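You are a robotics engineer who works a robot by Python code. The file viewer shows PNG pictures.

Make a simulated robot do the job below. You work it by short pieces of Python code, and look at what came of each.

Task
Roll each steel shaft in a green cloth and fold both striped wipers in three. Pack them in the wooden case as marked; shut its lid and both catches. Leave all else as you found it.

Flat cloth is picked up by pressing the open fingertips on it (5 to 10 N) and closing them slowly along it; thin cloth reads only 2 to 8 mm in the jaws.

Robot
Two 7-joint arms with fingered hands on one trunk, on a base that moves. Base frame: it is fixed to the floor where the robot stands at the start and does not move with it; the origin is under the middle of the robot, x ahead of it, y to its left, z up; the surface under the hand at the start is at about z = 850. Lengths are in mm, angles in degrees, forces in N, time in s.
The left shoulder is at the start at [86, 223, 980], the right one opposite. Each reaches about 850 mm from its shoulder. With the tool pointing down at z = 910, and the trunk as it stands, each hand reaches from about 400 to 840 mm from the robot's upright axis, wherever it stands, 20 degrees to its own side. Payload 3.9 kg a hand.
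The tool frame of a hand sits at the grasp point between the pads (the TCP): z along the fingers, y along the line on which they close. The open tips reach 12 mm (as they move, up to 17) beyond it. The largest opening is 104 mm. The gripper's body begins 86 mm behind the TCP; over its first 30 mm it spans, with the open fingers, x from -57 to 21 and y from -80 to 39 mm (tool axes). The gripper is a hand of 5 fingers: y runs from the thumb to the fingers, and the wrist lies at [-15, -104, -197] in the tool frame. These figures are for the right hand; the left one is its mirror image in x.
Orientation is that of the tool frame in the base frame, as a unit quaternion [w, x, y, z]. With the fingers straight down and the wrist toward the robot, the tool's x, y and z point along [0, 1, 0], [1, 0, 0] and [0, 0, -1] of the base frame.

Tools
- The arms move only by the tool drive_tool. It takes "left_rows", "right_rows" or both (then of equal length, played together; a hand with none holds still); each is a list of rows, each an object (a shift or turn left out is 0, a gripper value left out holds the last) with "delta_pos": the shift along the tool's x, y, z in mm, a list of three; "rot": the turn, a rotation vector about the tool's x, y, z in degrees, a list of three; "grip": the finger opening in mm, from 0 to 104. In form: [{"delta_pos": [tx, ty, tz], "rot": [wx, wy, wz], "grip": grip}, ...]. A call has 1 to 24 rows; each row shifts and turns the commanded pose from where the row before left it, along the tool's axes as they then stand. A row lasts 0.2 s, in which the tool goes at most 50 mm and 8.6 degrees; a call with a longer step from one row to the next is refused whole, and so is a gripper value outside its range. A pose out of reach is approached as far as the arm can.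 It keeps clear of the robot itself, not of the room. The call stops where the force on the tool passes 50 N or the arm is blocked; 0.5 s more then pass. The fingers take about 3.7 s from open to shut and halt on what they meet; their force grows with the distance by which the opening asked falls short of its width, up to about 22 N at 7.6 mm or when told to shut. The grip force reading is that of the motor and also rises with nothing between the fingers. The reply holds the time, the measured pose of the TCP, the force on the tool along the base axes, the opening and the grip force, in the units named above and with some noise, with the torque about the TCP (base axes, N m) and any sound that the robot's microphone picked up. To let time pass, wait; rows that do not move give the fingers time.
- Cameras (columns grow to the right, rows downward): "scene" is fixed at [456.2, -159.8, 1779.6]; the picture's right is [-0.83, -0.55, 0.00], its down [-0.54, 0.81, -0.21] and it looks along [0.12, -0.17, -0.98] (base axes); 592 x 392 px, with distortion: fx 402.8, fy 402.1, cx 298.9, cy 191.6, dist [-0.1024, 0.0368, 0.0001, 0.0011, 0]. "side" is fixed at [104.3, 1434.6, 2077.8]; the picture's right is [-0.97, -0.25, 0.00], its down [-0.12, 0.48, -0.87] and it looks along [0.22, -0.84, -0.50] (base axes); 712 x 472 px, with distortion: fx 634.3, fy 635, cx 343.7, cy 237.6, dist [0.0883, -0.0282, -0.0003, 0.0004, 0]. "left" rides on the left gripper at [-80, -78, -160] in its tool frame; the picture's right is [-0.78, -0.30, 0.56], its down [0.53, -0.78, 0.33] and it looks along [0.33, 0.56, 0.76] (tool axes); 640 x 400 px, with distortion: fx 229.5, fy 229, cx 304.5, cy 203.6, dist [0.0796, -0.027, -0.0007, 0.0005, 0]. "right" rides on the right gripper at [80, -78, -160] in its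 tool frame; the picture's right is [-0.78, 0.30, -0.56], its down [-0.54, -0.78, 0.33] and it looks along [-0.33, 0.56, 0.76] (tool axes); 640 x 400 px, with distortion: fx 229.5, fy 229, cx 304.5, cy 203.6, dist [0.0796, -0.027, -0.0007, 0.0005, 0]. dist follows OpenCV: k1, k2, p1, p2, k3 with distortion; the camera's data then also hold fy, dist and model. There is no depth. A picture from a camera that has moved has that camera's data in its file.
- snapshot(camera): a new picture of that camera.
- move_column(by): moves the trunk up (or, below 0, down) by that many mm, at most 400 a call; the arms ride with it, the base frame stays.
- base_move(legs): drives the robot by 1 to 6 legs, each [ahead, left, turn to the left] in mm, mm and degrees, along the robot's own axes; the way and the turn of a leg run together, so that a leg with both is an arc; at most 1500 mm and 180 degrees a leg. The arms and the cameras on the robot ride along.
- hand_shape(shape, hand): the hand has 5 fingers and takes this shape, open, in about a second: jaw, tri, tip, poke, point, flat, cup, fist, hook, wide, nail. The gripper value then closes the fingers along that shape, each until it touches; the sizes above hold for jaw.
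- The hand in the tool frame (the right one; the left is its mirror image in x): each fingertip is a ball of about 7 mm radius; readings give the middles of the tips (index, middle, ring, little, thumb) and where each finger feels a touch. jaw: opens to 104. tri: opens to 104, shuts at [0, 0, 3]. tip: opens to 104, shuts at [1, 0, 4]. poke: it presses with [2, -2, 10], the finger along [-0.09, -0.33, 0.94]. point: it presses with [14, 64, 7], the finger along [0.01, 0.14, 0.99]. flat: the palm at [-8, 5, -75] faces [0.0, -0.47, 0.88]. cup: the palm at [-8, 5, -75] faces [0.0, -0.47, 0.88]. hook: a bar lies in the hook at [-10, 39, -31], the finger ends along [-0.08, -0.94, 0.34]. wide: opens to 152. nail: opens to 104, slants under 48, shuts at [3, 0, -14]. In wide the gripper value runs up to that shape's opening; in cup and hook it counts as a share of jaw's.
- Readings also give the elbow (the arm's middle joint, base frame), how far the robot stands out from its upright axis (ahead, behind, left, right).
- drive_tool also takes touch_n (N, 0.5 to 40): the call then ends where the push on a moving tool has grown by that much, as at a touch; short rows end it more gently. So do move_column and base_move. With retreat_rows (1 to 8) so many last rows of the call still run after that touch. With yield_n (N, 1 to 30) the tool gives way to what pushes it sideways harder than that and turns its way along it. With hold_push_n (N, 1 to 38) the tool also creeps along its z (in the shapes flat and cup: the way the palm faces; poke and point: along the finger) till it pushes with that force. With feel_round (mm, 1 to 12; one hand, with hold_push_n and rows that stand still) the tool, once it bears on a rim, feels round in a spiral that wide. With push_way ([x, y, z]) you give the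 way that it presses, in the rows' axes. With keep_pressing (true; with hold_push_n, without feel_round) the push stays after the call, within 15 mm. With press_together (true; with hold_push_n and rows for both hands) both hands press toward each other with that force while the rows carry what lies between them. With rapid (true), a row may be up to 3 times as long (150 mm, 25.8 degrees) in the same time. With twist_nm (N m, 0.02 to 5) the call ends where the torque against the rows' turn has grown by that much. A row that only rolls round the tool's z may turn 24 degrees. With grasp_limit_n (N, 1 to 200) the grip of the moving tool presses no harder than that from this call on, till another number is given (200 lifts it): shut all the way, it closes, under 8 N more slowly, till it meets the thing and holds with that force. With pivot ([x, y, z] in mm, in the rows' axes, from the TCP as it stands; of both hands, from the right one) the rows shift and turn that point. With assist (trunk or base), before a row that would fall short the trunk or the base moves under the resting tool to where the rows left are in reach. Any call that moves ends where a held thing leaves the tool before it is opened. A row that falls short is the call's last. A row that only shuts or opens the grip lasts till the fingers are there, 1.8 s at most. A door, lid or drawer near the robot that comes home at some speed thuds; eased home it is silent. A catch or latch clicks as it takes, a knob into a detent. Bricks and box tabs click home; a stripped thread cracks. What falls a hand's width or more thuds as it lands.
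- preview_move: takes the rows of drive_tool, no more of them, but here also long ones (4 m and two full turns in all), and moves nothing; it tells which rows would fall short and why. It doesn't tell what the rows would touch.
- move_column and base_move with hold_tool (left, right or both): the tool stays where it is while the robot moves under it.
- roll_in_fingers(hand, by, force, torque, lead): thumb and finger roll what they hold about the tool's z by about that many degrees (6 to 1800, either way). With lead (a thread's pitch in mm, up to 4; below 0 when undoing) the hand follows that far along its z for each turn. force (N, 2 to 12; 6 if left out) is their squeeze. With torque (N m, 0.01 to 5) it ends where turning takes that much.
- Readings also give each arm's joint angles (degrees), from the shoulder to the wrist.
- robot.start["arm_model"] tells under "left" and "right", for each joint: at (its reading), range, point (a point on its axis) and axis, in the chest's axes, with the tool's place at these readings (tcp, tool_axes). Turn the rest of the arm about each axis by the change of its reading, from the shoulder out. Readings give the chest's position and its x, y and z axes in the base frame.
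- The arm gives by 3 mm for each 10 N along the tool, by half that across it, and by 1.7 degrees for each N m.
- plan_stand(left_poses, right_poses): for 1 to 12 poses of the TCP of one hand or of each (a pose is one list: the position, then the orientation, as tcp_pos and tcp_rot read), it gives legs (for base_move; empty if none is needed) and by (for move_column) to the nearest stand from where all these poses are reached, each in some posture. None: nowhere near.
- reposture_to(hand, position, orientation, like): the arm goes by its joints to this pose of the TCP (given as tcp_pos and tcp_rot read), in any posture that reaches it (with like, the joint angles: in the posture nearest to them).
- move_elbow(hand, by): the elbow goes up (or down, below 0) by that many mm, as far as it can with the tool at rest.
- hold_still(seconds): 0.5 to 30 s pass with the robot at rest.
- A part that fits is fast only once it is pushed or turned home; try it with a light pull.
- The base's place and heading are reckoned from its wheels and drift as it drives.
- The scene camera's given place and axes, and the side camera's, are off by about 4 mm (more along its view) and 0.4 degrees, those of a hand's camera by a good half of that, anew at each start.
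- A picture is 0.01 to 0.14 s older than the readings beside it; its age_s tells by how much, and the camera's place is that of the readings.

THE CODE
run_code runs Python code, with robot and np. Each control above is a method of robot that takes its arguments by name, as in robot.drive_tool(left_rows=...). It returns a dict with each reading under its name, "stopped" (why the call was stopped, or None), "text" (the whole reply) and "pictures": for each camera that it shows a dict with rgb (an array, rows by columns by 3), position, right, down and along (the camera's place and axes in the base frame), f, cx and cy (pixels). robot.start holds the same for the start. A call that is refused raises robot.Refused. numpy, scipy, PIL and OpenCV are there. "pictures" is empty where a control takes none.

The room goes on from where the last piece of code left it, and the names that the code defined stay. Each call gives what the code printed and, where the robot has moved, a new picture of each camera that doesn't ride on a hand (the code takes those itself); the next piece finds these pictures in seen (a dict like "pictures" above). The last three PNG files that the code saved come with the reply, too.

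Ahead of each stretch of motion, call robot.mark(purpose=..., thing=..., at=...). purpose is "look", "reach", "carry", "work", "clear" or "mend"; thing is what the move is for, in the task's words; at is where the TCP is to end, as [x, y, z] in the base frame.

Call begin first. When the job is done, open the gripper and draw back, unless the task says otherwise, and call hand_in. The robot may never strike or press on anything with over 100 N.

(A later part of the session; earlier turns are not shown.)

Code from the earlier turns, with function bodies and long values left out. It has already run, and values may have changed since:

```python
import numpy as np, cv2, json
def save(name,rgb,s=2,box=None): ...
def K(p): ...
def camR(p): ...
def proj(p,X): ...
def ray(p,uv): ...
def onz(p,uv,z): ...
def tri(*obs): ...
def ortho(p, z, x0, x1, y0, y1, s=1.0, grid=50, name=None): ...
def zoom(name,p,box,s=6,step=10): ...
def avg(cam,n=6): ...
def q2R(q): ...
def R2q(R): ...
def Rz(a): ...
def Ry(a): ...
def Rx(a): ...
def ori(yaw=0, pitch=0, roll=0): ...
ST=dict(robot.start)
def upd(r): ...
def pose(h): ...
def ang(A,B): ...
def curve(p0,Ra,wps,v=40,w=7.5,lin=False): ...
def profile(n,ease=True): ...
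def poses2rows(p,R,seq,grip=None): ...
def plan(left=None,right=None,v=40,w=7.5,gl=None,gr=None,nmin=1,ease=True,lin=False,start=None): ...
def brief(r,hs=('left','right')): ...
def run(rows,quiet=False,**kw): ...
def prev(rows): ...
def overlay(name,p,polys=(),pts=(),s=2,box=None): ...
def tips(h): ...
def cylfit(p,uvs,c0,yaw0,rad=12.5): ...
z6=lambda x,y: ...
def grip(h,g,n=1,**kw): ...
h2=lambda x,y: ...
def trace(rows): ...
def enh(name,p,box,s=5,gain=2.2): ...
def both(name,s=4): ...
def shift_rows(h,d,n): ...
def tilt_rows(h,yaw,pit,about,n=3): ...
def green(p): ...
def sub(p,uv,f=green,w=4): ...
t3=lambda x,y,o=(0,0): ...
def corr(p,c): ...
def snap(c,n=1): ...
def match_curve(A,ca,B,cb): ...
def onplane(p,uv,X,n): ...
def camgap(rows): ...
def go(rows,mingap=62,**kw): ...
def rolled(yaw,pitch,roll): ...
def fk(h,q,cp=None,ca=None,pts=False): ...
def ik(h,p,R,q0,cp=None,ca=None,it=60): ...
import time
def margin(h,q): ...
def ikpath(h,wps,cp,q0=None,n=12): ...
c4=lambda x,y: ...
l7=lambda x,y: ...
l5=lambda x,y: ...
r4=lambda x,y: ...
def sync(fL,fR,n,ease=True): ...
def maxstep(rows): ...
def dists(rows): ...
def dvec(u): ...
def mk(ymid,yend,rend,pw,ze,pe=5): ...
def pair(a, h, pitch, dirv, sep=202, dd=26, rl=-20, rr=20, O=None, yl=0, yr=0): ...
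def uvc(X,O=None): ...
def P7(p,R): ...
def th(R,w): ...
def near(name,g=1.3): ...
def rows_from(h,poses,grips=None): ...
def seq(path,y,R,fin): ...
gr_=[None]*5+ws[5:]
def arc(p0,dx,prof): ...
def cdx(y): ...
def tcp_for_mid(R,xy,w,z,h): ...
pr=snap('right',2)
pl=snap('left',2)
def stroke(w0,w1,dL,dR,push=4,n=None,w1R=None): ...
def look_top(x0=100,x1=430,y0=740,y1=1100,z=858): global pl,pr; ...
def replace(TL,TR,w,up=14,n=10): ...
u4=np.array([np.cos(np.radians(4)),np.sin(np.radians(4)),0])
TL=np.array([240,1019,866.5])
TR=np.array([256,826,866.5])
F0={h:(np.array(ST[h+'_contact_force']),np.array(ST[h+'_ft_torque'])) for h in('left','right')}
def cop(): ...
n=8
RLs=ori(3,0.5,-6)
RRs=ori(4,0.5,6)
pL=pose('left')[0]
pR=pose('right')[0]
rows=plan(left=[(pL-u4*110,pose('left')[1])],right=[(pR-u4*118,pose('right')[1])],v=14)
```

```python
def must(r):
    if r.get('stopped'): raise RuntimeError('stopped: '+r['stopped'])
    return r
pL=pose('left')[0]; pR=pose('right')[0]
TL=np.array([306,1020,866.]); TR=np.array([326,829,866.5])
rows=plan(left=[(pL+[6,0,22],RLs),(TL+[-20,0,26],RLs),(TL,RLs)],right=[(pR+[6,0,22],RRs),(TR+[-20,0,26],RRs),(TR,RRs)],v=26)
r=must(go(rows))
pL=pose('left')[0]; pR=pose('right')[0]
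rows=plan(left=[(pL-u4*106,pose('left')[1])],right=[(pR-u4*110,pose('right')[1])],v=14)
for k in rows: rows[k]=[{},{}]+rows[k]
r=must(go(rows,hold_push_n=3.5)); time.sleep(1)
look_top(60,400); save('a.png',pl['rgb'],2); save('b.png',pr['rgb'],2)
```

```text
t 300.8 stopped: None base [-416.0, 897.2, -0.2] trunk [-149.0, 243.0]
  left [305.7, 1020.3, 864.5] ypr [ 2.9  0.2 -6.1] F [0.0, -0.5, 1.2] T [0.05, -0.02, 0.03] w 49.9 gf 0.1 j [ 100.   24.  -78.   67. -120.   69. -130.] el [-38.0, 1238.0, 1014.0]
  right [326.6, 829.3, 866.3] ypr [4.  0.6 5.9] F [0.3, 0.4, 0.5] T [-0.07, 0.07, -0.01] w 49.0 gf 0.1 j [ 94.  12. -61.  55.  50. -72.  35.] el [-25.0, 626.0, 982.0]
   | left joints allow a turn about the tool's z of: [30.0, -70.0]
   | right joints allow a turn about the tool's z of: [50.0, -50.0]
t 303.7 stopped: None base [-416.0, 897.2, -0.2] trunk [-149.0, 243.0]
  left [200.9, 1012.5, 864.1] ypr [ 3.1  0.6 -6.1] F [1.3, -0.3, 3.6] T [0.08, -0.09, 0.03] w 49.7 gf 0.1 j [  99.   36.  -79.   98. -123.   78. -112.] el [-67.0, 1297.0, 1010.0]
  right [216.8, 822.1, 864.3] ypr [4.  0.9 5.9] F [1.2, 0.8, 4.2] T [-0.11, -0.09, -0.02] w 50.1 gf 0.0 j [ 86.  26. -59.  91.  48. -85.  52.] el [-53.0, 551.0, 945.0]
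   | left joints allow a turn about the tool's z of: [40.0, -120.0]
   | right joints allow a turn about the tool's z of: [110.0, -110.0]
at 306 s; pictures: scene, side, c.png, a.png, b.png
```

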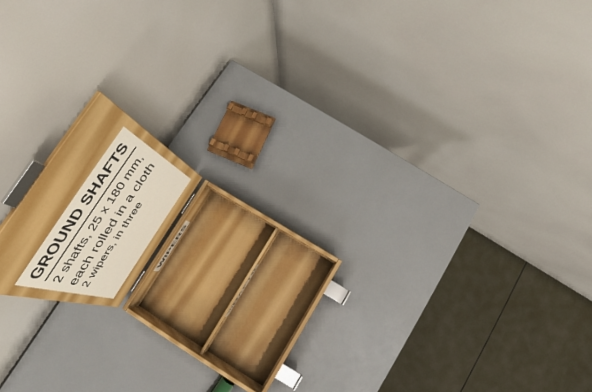

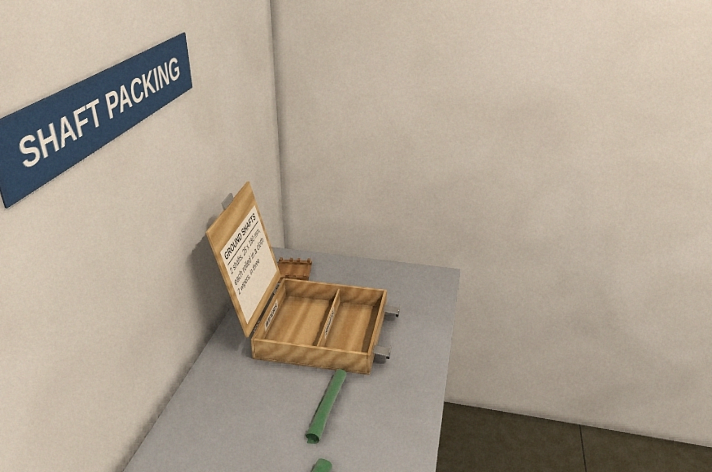

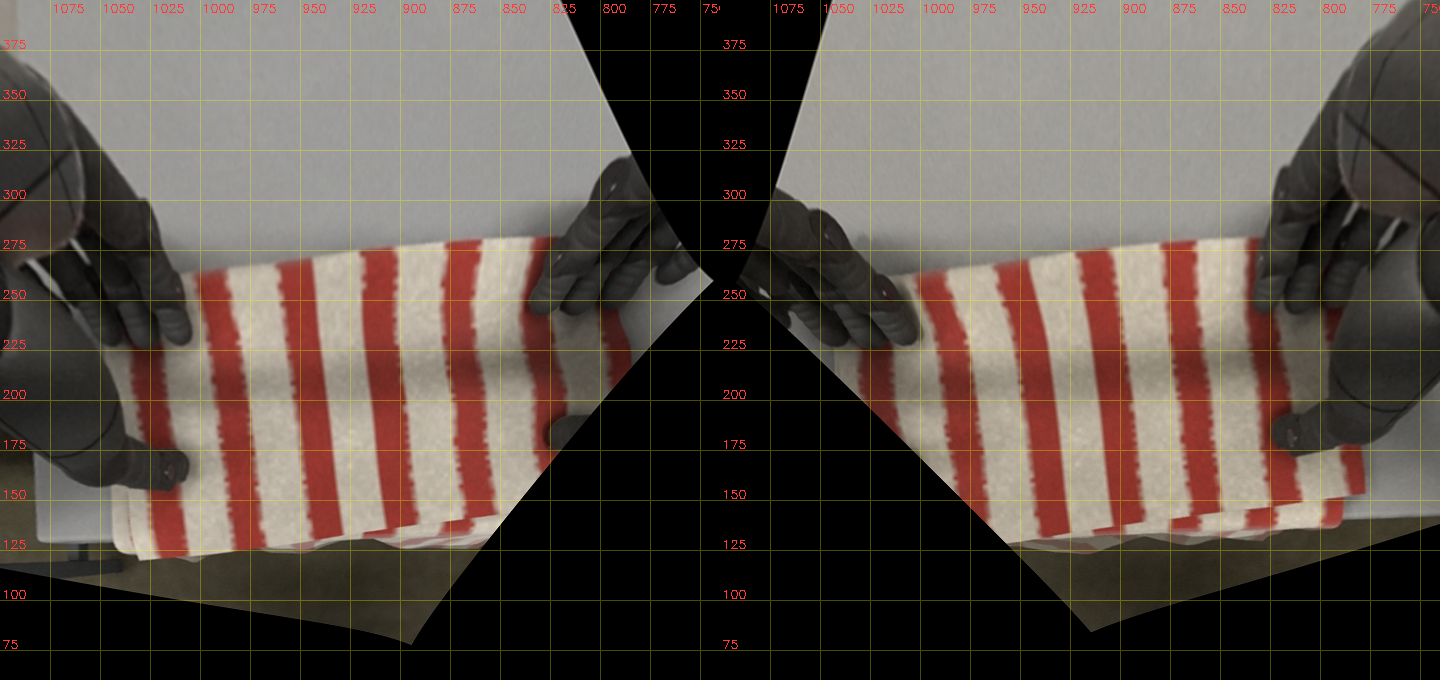

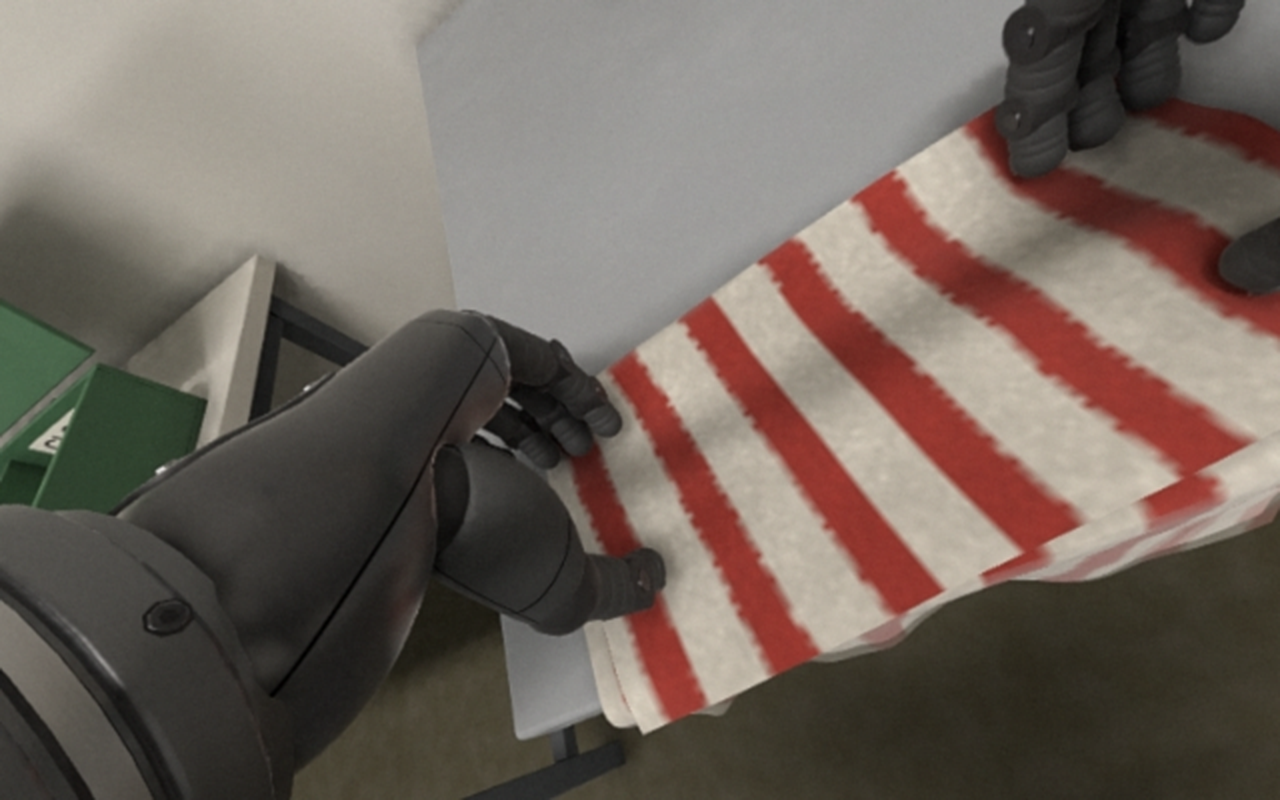

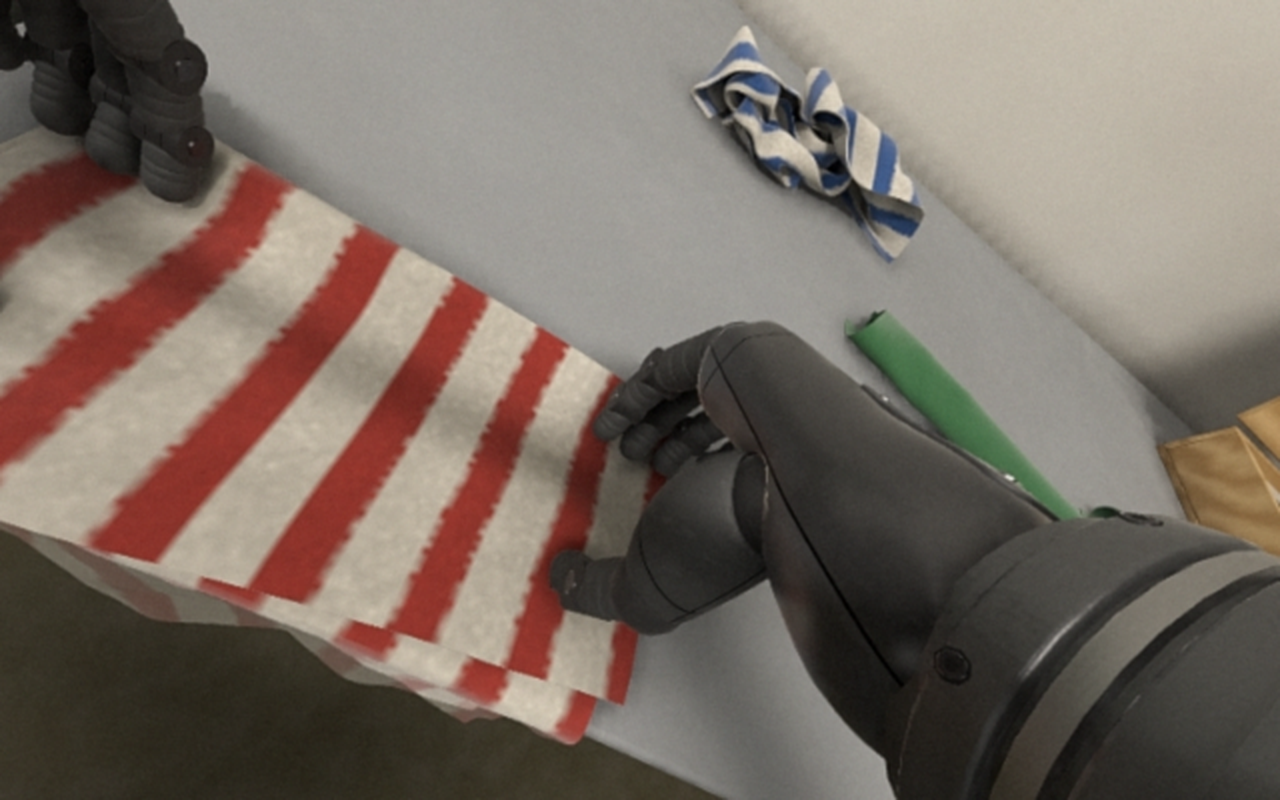

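```python
pL=pose('left')[0]; pR=pose('right')[0]
rows=plan(left=[(pL+u4*130-[0,4,0],pose('left')[1])],right=[(pR+u4*117-[0,4,0],pose('right')[1])],v=15)
robot.mark(purpose='mend',thing='red striped wiper (slide back on the table)',at=(pL+u4*130).round().tolist())
r=must(go(rows,hold_push_n=3.5))
pL=pose('left')[0]; pR=pose('right')[0]
RLp=ori(-14,28,-6); RRp=ori(10,28,6)
rows=plan(left=[(pL+[-4,0,25],RLs),((150,1016,925),ori(-12,22,-8))],right=[(pR+[-4,0,25],RRs),((158,815,925),ori(9,22,8))],v=34,gl=52,gr=52)
robot.mark(purpose='reach',thing='near edge of red wiper',at=[150,1016,925])
r=must(go(rows))
look_top(80,430,z=852); save('a.png',pl['rgb'],2); save('b.png',pr['rgb'],2)
```

```text
t 309.1 stopped: None base [-415.9, 897.2, -0.2] trunk [-149.0, 243.0]
  left [329.8, 1017.2, 864.1] ypr [ 2.9  0.4 -6.1] F [-0.5, -0.3, 2.0] T [0.09, -0.04, 0.06] w 50.6 gf 0.1 j [ 101.   20.  -78.   58. -118.   67. -135.] el [-30.0, 1214.0, 1017.0]
  right [333.9, 825.7, 865.1] ypr [3.9 0.8 5.9] F [-0.7, 0.4, 3.3] T [-0.09, -0.05, -0.03] w 49.9 gf 0.1 j [ 93.  10. -58.  52.  49. -72.  33.] el [-24.0, 633.0, 980.0]
   | left joints allow a turn about the tool's z of: [20.0, -50.0]
   | right joints allow a turn about the tool's z of: [50.0, -50.0]
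t 311.5 stopped: None base [-416.0, 897.2, -0.2] trunk [-149.0, 243.0]
  left [149.9, 1015.8, 923.7] ypr [-12.1  21.7  -7.8] F [0.4, -0.2, -0.3] T [0.03, 0.03, 0.03] w 51.5 gf 0.1 j [  97.   51.  -75.  122. -135.   65. -114.] el [-125.0, 1365.0, 1006.0]
  right [158.5, 814.7, 924.4] ypr [ 9.4 21.5  7.9] F [0.5, 0.7, 0.1] T [-0.07, 0.06, -0.06] w 52.0 gf 0.0 j [ 80.  37. -54. 119.  37. -80.  58.] el [-93.0, 491.0, 930.0]
   | left joints allow a turn about the tool's z of: [30.0, -310.0]
   | right joints allow a turn about the tool's z of: [110.0, -220.0]
at 312 s; pictures: scene, side, c.png, a.png, b.png
```

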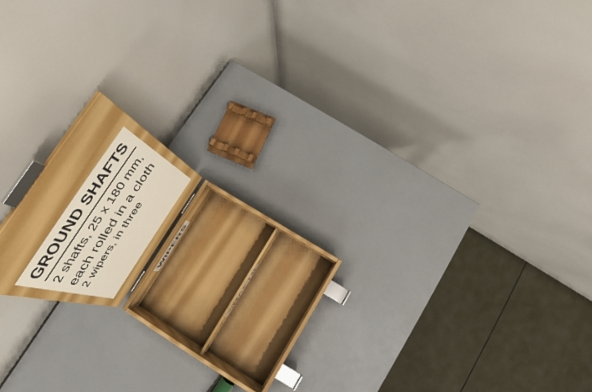

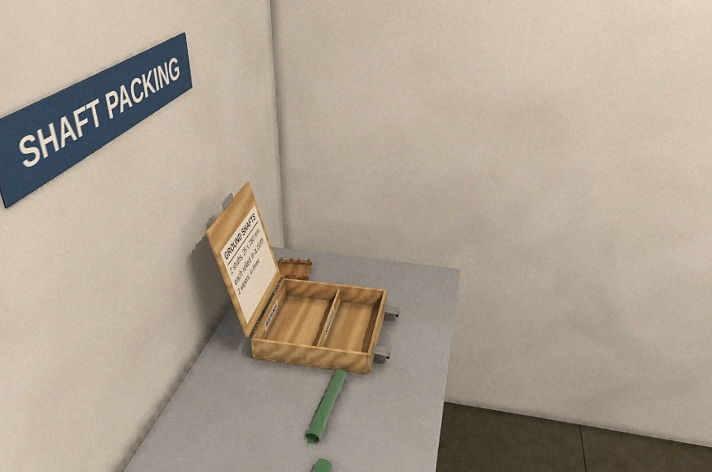

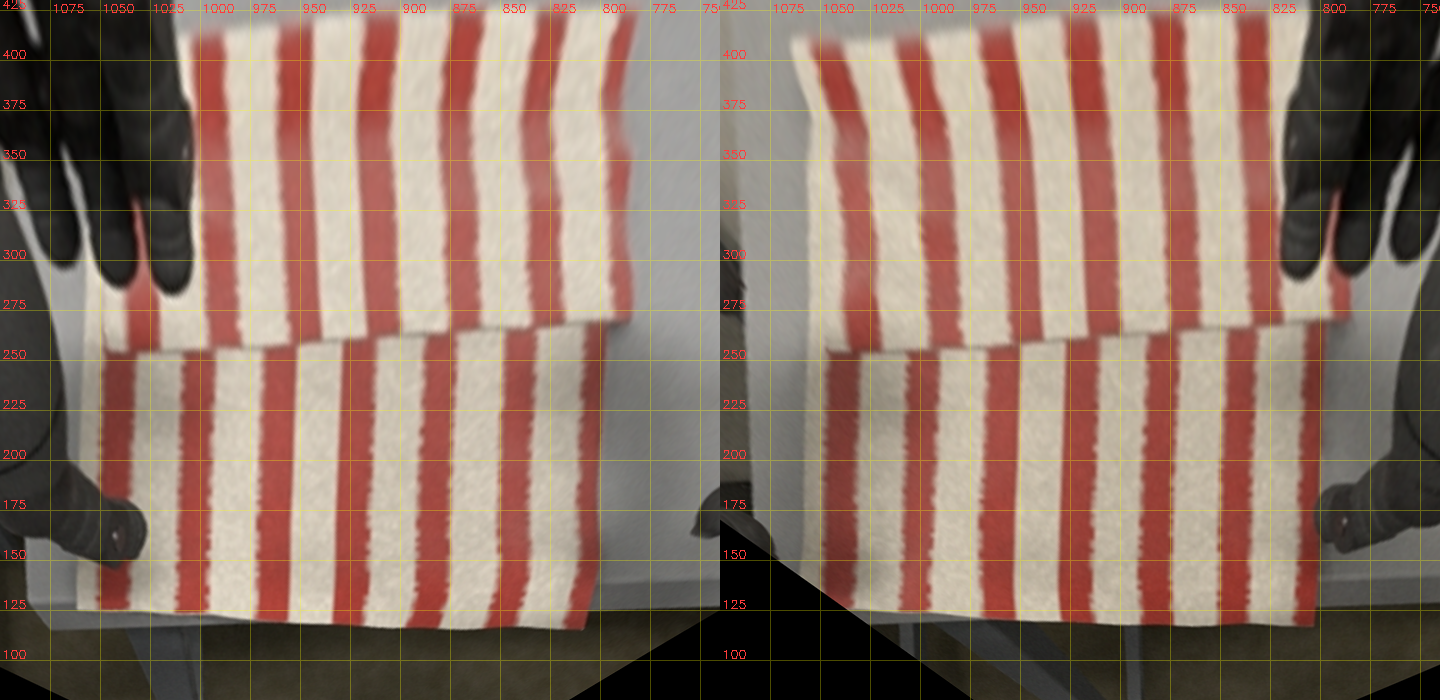

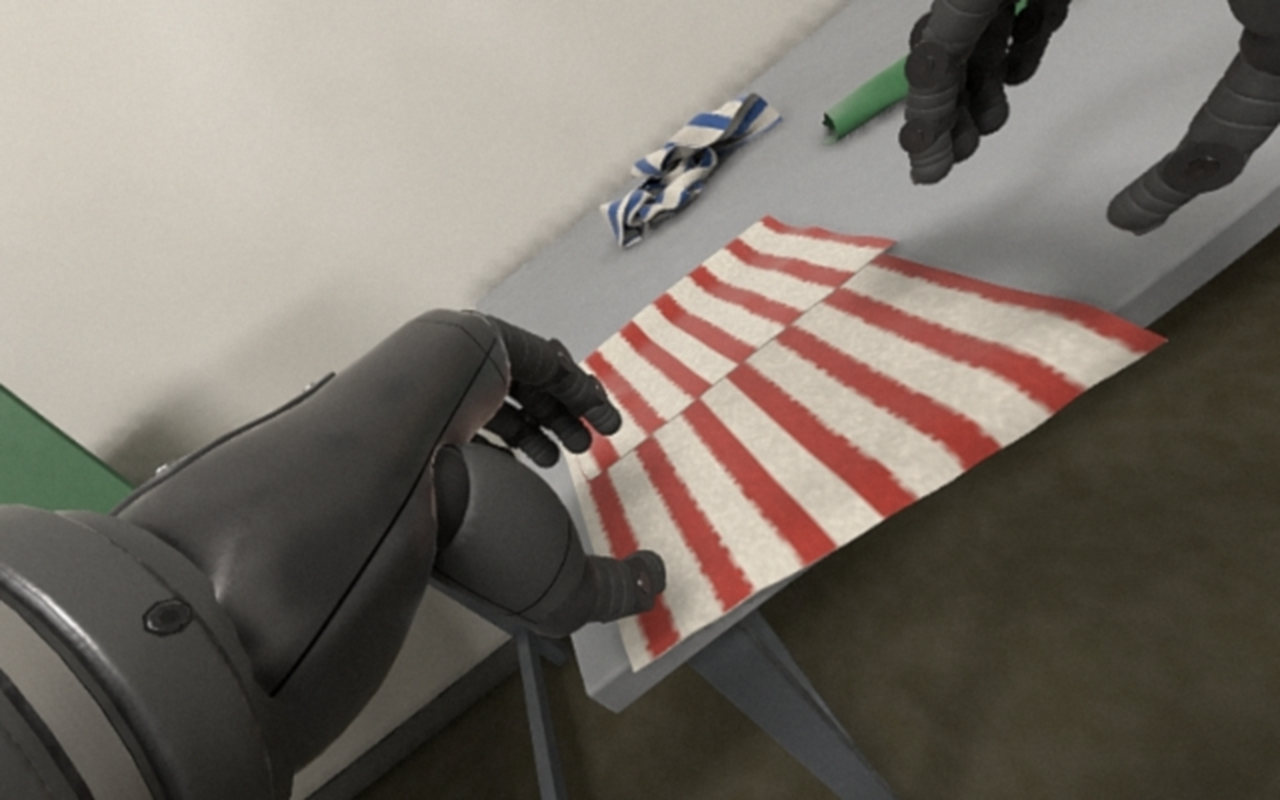

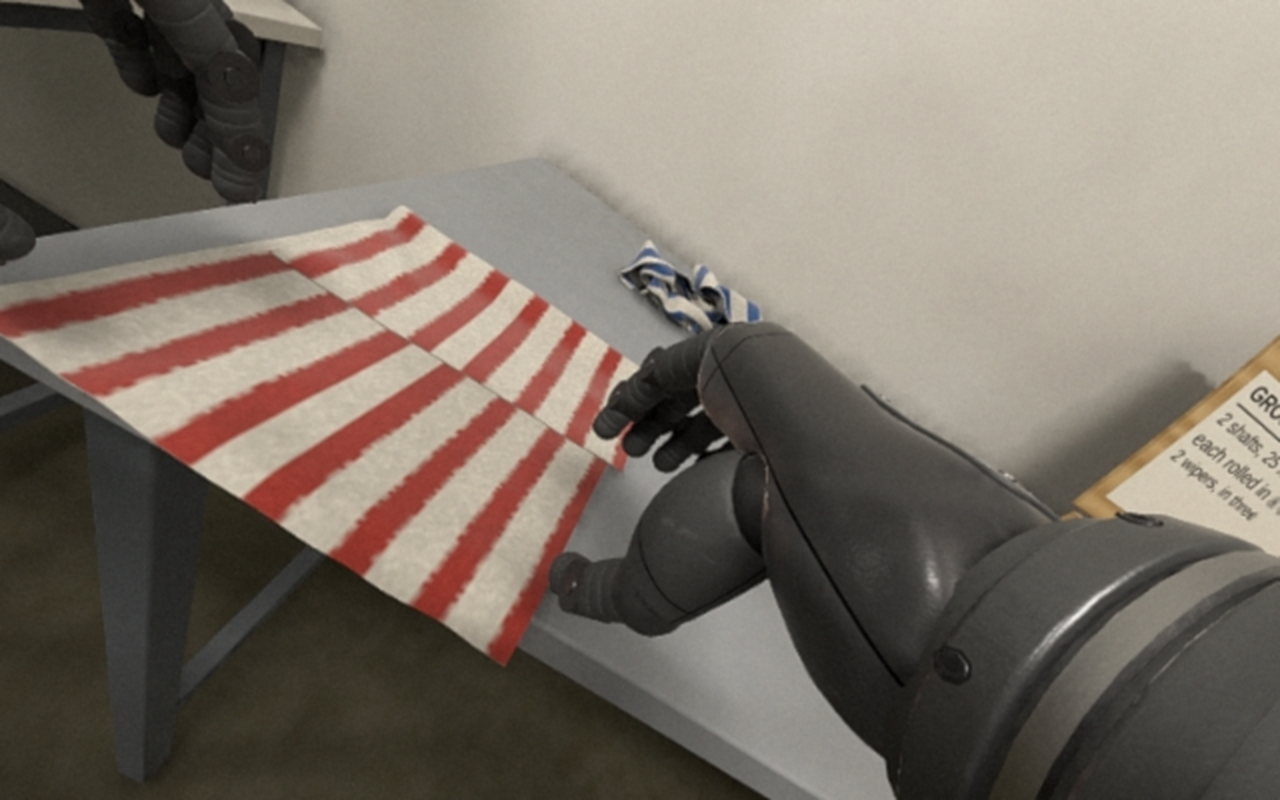

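```python
xl,xr=132.5,141.0
TL=np.array([xl-12,1038,835.])-th(RLp,52); TR=np.array([xr-24,828,832.5])-th(RRp,52)
rows=plan(left=[(TL+[-28,0,14],RLp),(TL,RLp)],right=[(TR+[-30,0,12],RRp),(TR,RRp)],v=20)
robot.mark(purpose='reach',thing='near edge of red wiper',at=TL.round().tolist())
tr=trace(rows); print([(p+th(R,52)).round().tolist() for p,R in tr['right']])
r=must(go(rows))
r=run({'left_rows':shift_rows('left',(0,0,-8),6)},touch_n=2.5,quiet=True)
r=must(run({'left_rows':shift_rows('left',(-14,0,0),3)})); print(tips('left').round(1),tips('right').round(1))
pr=snap('right',2); pl=snap('left',2); near('a.png',1.1)
```

```text
[[122.0, 811.0, 906.0], [111.0, 815.0, 896.0], [99.0, 819.0, 883.0], [90.0, 824.0, 867.0], [87.0, 828.0, 848.0], [99.0, 828.0, 837.0], [112.0, 828.0, 834.0], [117.0, 828.0, 832.0]]
t 313.6 stopped: None base [-416.0, 897.2, -0.2] trunk [-149.0, 243.0]
  left [148.7, 1031.4, 852.3] ypr [-13.9  28.1  -6.2] F [0.4, 0.1, -0.2] T [0.0, 0.01, 0.0] w 51.5 gf 0.1 j [  84.   56.  -78.  125. -157.   55. -108.] el [-155.0, 1383.0, 962.0]
  right [145.1, 833.8, 850.2] ypr [ 9.5 27.9  6.3] F [-0.1, 0.5, 0.0] T [-0.04, -0.01, -0.06] w 52.0 gf 0.1 j [ 69.  37. -62. 124.  15. -74.  66.] el [-116.0, 492.0, 881.0]
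   | left joints allow a turn about the tool's z of: [40.0, -320.0]
   | right joints allow a turn about the tool's z of: [50.0, -240.0]
t 316.6 stopped: None base [-415.9, 897.2, -0.2] trunk [-149.0, 242.0]
  left [135.5, 1031.1, 847.0] ypr [-13.9  28.4  -6.2] F [1.0, -0.3, 2.0] T [0.02, -0.08, 0.04] w 51.5 gf 0.1 j [  82.   57.  -78.  128. -159.   56. -106.] el [-161.0, 1386.0, 959.0]
   | left joints allow a turn about the tool's z of: [40.0, -320.0]
[[ 164.  1017.1  860.6]
 [ 168.2 1033.9  857.7]
 [ 172.3 1049.4  860.4]
 [ 172.6 1067.6  870.2]
 [ 108.2 1038.1  827.4]] [[174.2 845.2 863.2]
 [178.4 828.3 862. ]
 [180.4 811.4 862.7]
 [180.1 795.7 873.4]
 [116.8 829.7 831.3]]
at 317 s; pictures: scene, side, a.png
```

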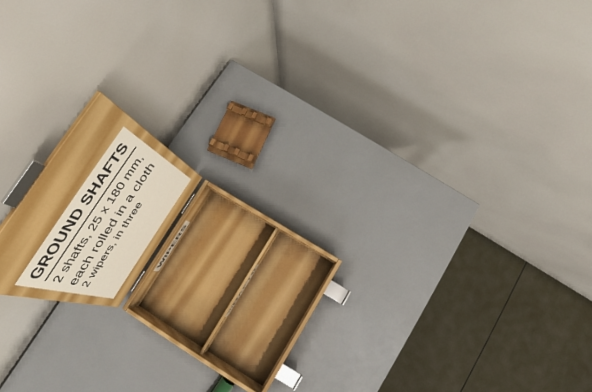

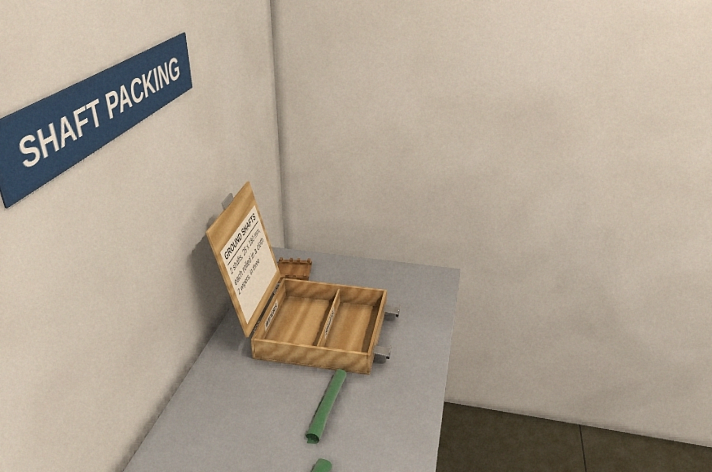

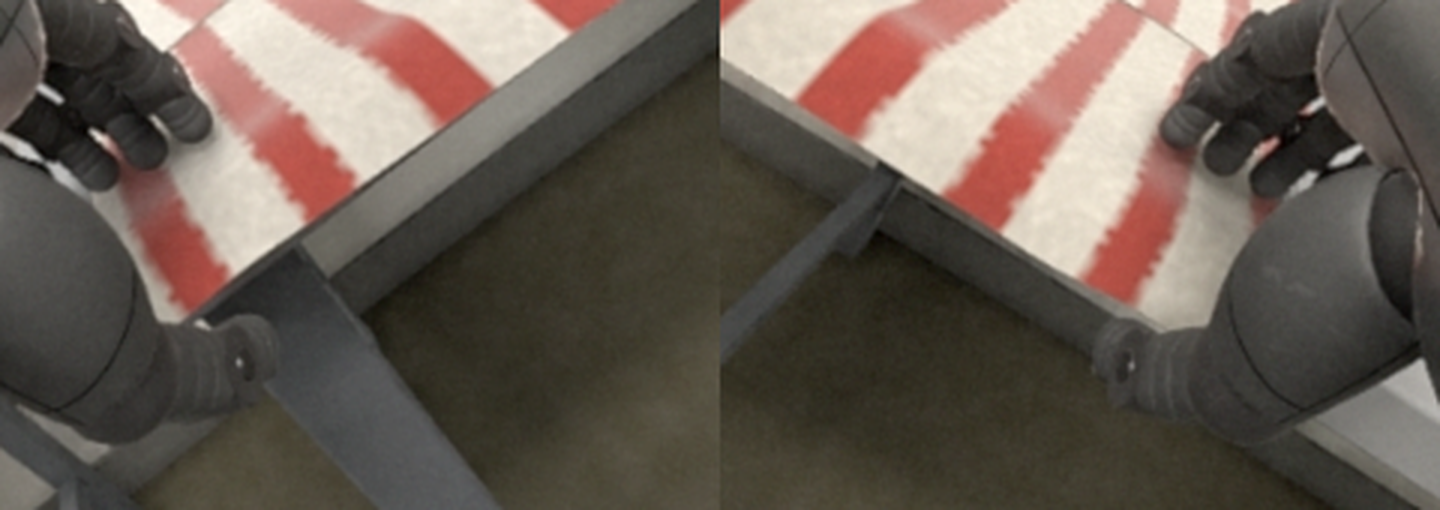

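```python
RL=pose('left')[1]; RR=pose('right')[1]
pathL=[(113,832),(120,837),(123,848),(126.5,857),(132,862)]; pathR=[(122,833),(127,839),(130.5,848),(134,857),(138,862)]
rows={'left_rows':rows_from('left',seq(pathL,1038,RL,(139,867)),gr_),'right_rows':rows_from('right',seq(pathR,829.5,RR,(143,867)),gr_)}
robot.mark(purpose='reach',thing='near corners of red wiper',at=[146,1036,872])
r=must(go(rows,grasp_limit_n=10)); print(tips('left').round(1),tips('right').round(1))
look_top(90,430,z=854); both('b.png')
```

```text
t 320.5 stopped: None base [-416.0, 897.2, -0.2] trunk [-149.0, 242.0]
  left [145.3, 1036.3, 871.6] ypr [-13.9  28.2  -6.2] F [0.4, -0.4, -0.1] T [0.04, 0.03, 0.04] w 0.0 gf 6.8 j [  86.   57.  -76.  126. -153.   56. -109.] el [-158.0, 1387.0, 971.0]
  right [149.5, 830.2, 872.5] ypr [ 9.5 27.9  6.3] F [0.2, 0.5, 0.1] T [-0.04, 0.02, -0.06] w 0.0 gf 9.8 j [ 71.  37. -59. 124.  19. -76.  64.] el [-110.0, 492.0, 890.0]
   | left_mean force: [0.31, -0.37, -0.18]
   | right_mean force: [0.37, 0.54, 0.03]
   | left joints allow a turn about the tool's z of: [40.0, -320.0]
   | right joints allow a turn about the tool's z of: [50.0, -230.0]
[[ 149.7 1027.5  871.1]
 [ 151.8 1045.2  867.6]
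 [ 152.8 1061.8  869.3]
 [ 154.6 1079.9  878.9]
 [ 140.1 1037.8  864.2]] [[151.5 837.  870.8]
 [157.2 821.7 868.1]
 [155.8 803.1 868.6]
 [155.4 786.2 879.8]
 [140.9 828.9 862.6]]
at 321 s; pictures: scene, side, c.png, b.png
```

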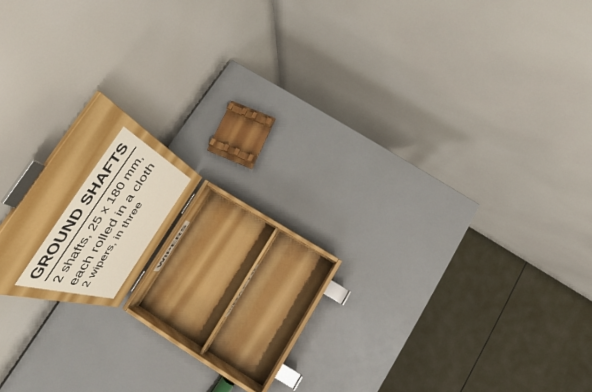

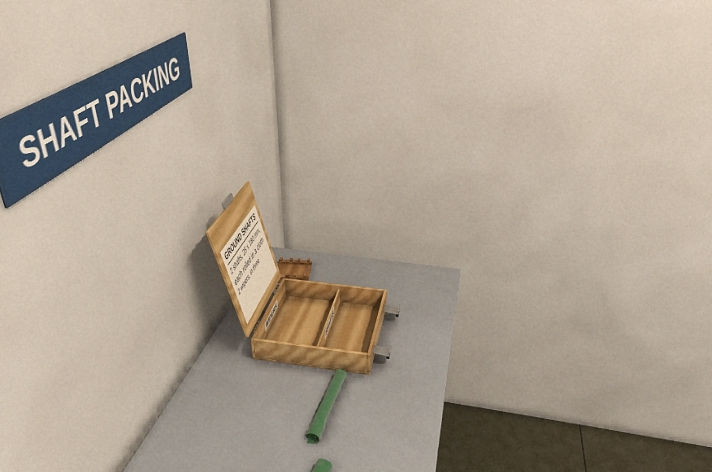

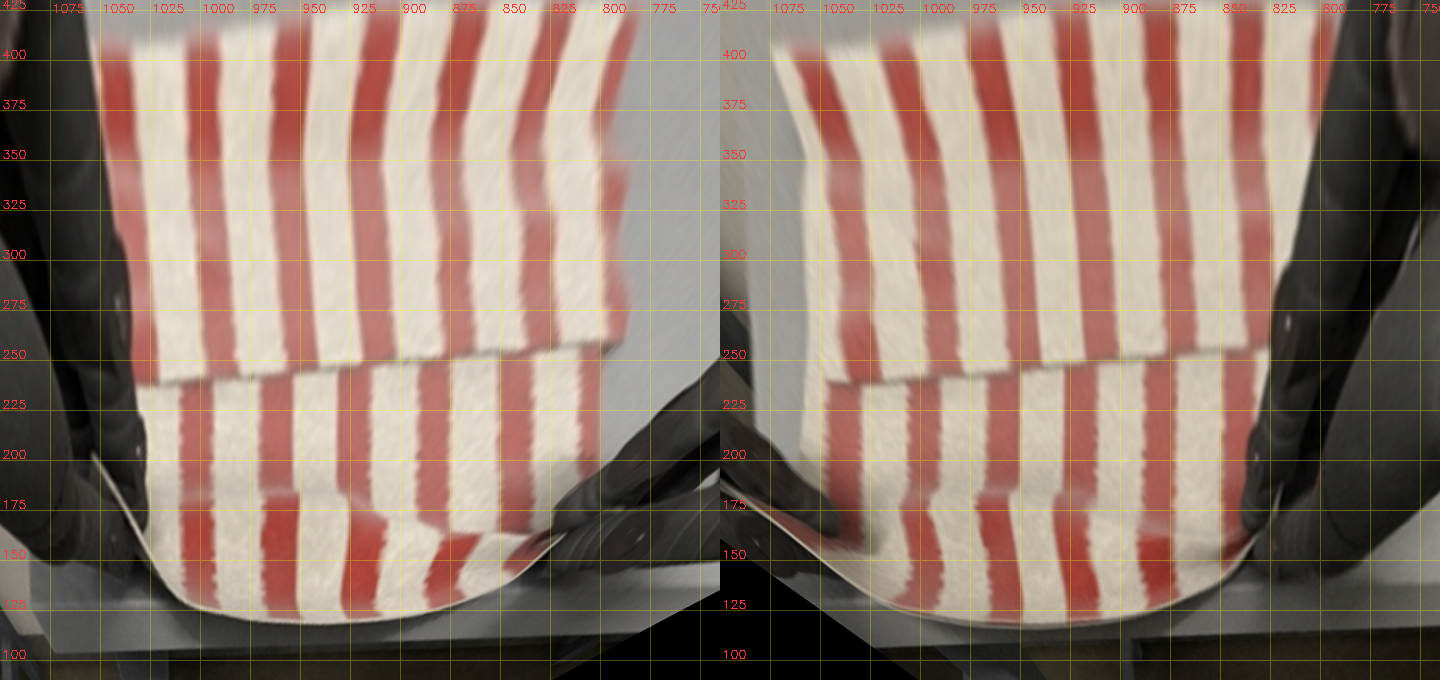

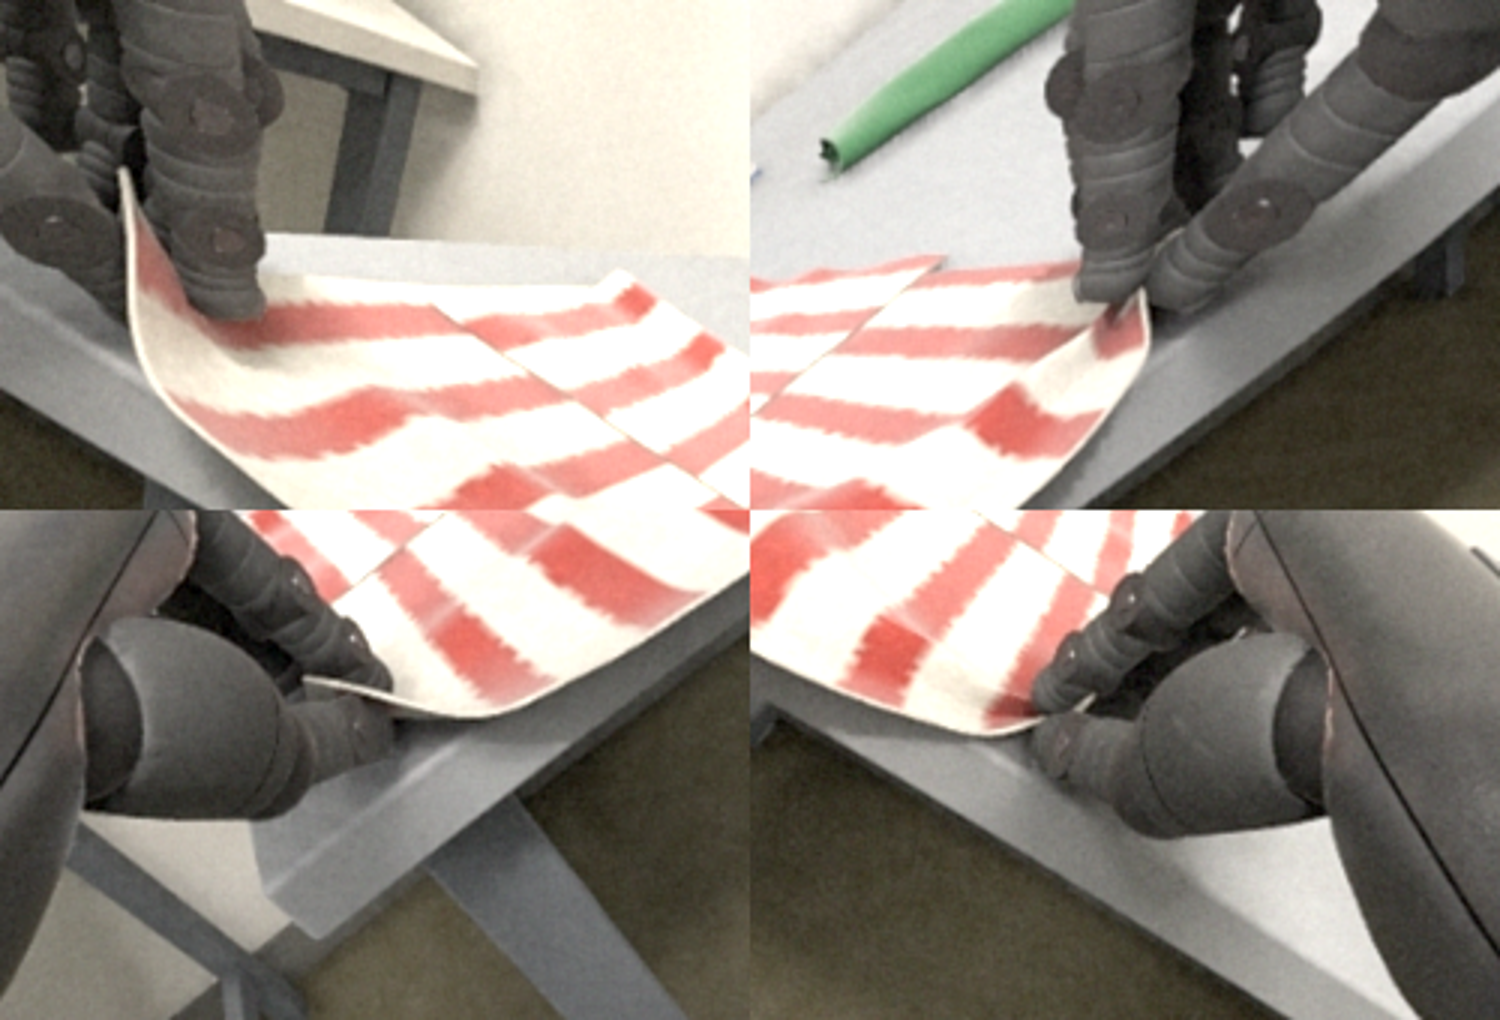

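```python
pL=pose('left')[0]; pR=pose('right')[0]
def arc2(p0,dx,dy,prof): return [np.array([p0[0]+dx*f,p0[1]+dy*f,z]) for f,z in prof]
oL=[ori(-10,22,-7),ori(-6,14,-8),ori(-2,7,-8),ori(0,3,-8)]; oR=[ori(8,22,7),ori(6,14,8),ori(5,9,8),ori(5,7,8)]
rows=plan(left=list(zip(arc2(pL,186,0,[(0.19,922),(0.53,946),(0.86,919),(1,882)]),oL)),right=list(zip(arc2(pR,220,-3,[(0.14,930),(0.48,968),(0.84,932),(1,884)]),oR)),v=22)
robot.mark(purpose='work',thing='red striped wiper (second fold)',at=[331,1036,882])
r=must(go(rows)); look_top(150,430,z=860); save('a.png',pl['rgb'],2); save('b.png',pr['rgb'],2)
```

```text
t 324.8 stopped: None base [-416.0, 897.2, -0.2] trunk [-149.0, 242.0]
  left [331.1, 1035.6, 882.6] ypr [-0.1  3.2 -8. ] F [0.4, -1.7, 0.5] T [0.03, 0.03, 0.05] w 0.0 gf 10.4 j [ 100.   24.  -76.   61. -117.   64. -139.] el [-39.0, 1238.0, 1018.0]
  right [369.6, 827.5, 884.1] ypr [5.  7.1 8.2] F [0.1, 1.6, -0.3] T [-0.01, 0.02, 0.0] w 0.0 gf 10.1 j [ 94.   8. -55.  44.  48. -63.  27.] el [-22.0, 647.0, 988.0]
   | left joints allow a turn about the tool's z of: [20.0, -60.0]
   | right joints allow a turn about the tool's z of: [40.0, -30.0]
at 325 s; pictures: scene, side, c.png, a.png, b.png
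```

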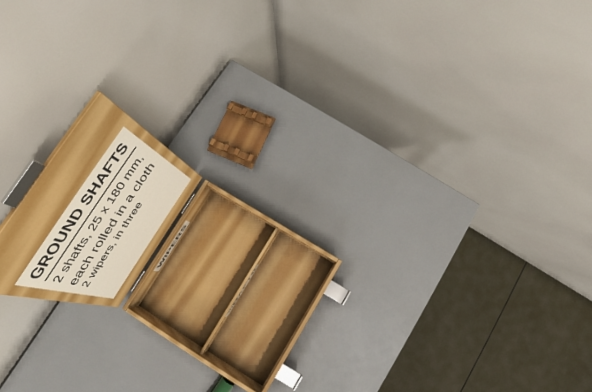

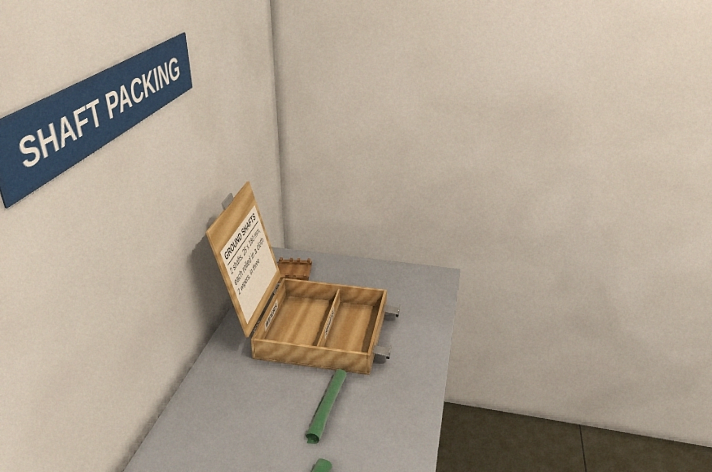

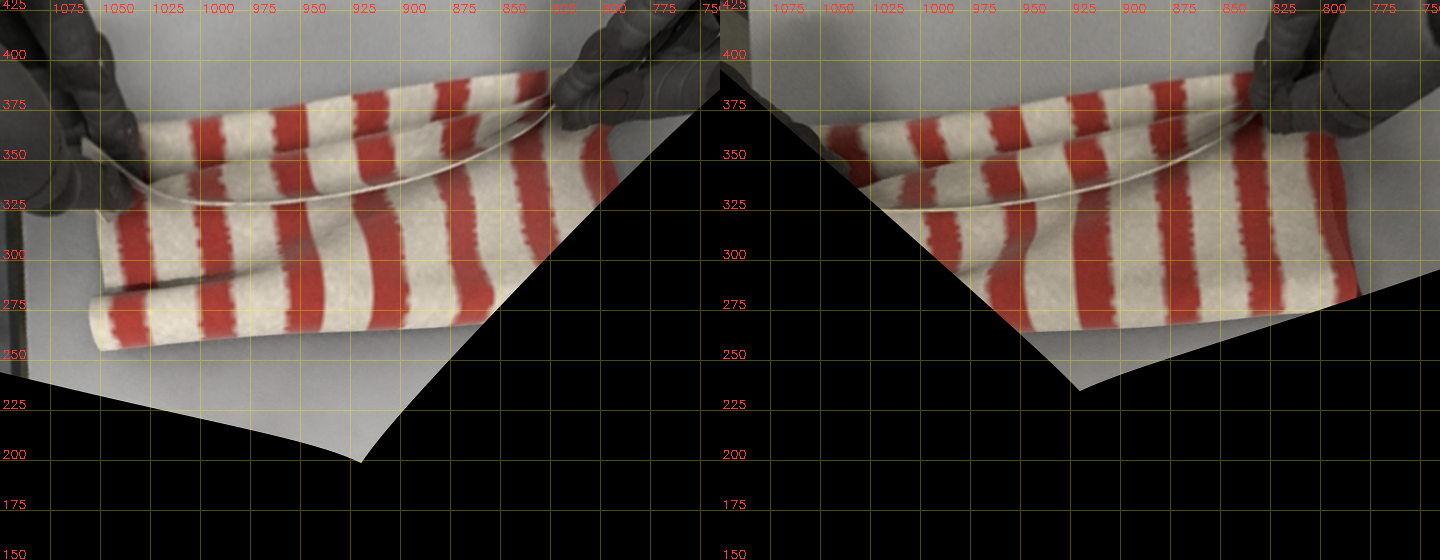

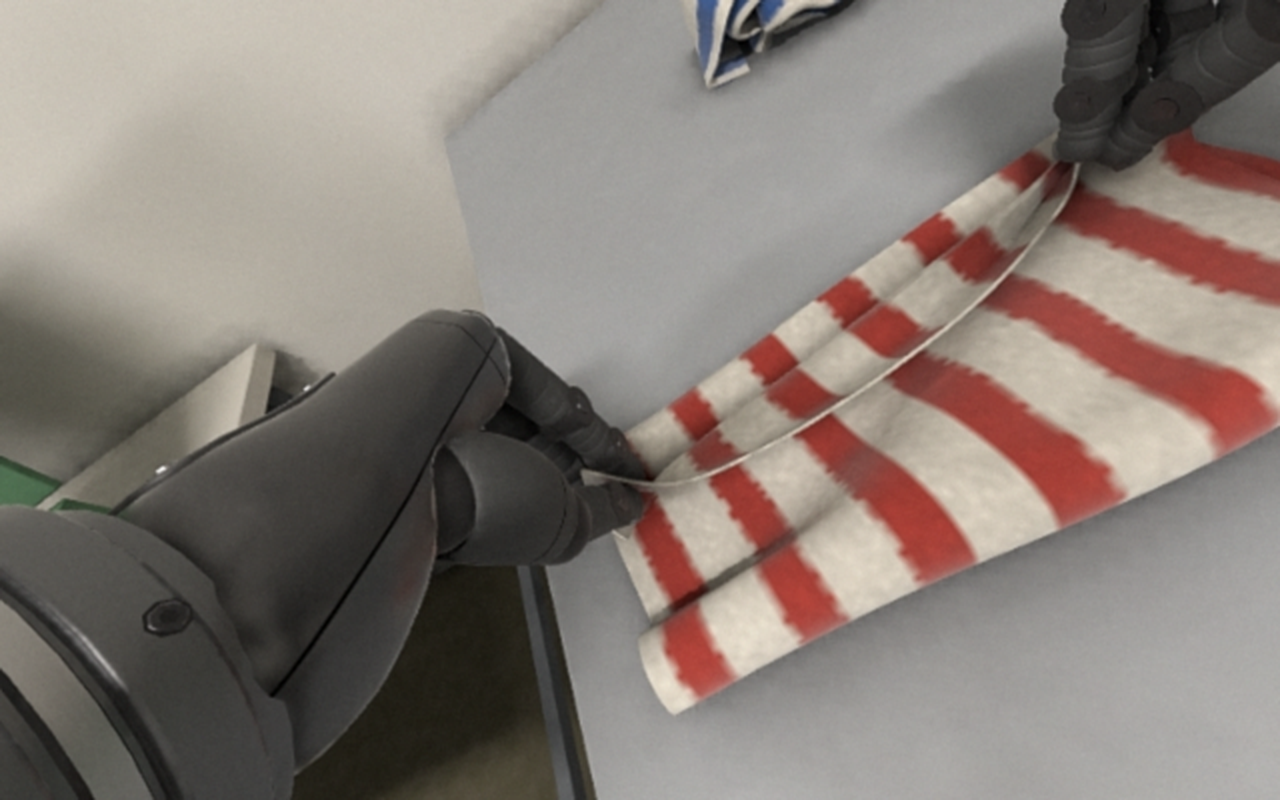

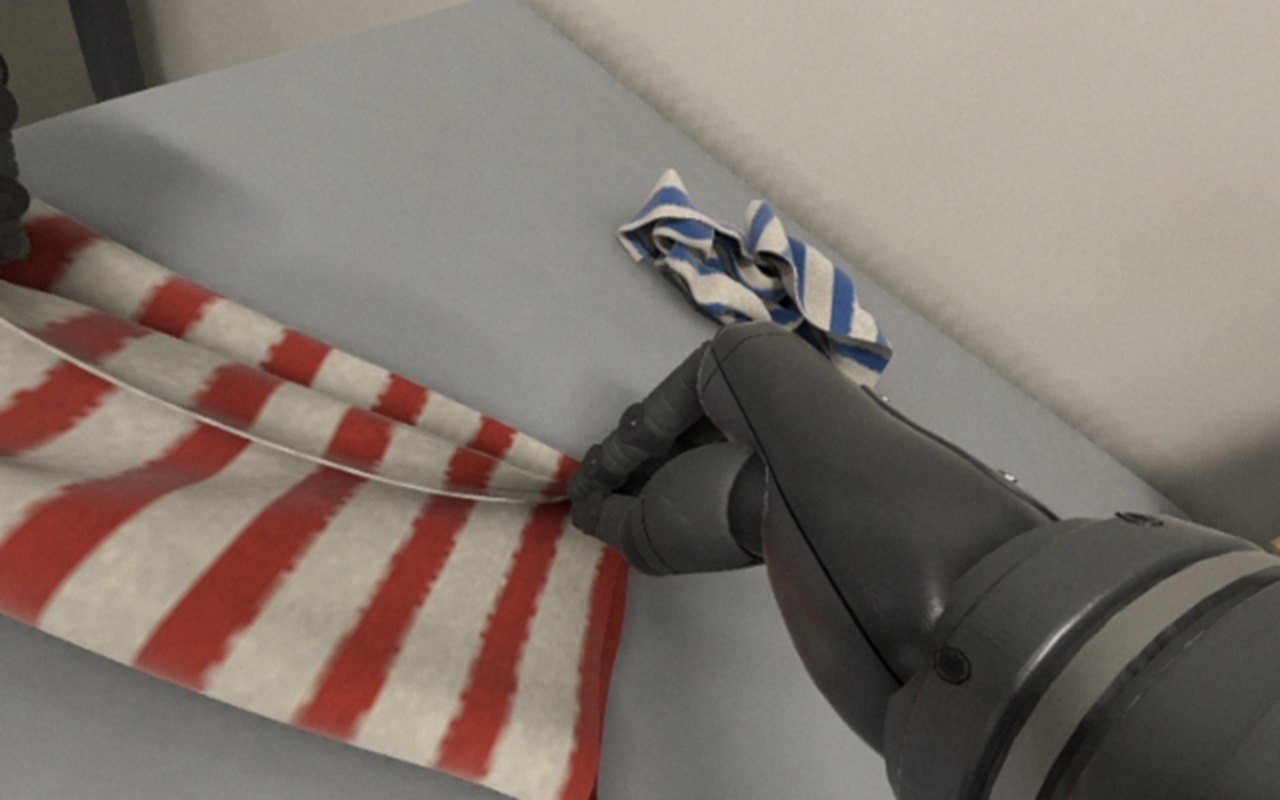

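```python
pts=[('fold2 s4 left side',(1060,526),(135,664)),('fold2 s4 right side',(1126,497),(205,692)),('fold2 s5',(1215,455),(295,722)),
('loop1 s3',(743,358),(266,368)),('loop1 s4',(820,298),(378,400)),('bulge s4',(845,328),(333,432)),('edge s3',(795,435),(195,425)),('edge s4',(888,378),(325,468)),('edge s5',(985,300),(425,497))]
for n_,a,b in pts: print(n_,tri((pl,h2(*a)),(pr,h2(*b))))
print(pl['position'],pr['position'])
enh('a.png',pl,(280,150,480,380),5,1.3)
```

```text
fold2 s4 left side (array([265.6, 917.7, 863.6]), array([0.3, 0.3]))
fold2 s4 right side (array([266.3, 899.9, 863.1]), array([0.2, 0.2]))
fold2 s5 (array([268.1, 876.2, 861.9]), array([0.3, 0.3]))
loop1 s3 (array([361.5, 962.4, 864.1]), array([8., 8.]))
loop1 s4 (array([370.1, 923.7, 866.6]), array([5.9, 5.9]))
bulge s4 (array([347.4, 925.6, 871.4]), array([6.1, 6.1]))
edge s3 (array([329.4, 962.7, 852.3]), array([1.6, 1.6]))
edge s4 (array([335.8, 921.1, 852. ]), array([0., 0.]))
edge s5 (array([339.3, 884.2, 866.3]), array([0.4, 0.4]))
[ 243.27471957  980.0455504  1045.1424967 ] [ 265.14796574  873.53838514 1044.68132213]
at 325 s; pictures: a.png
```

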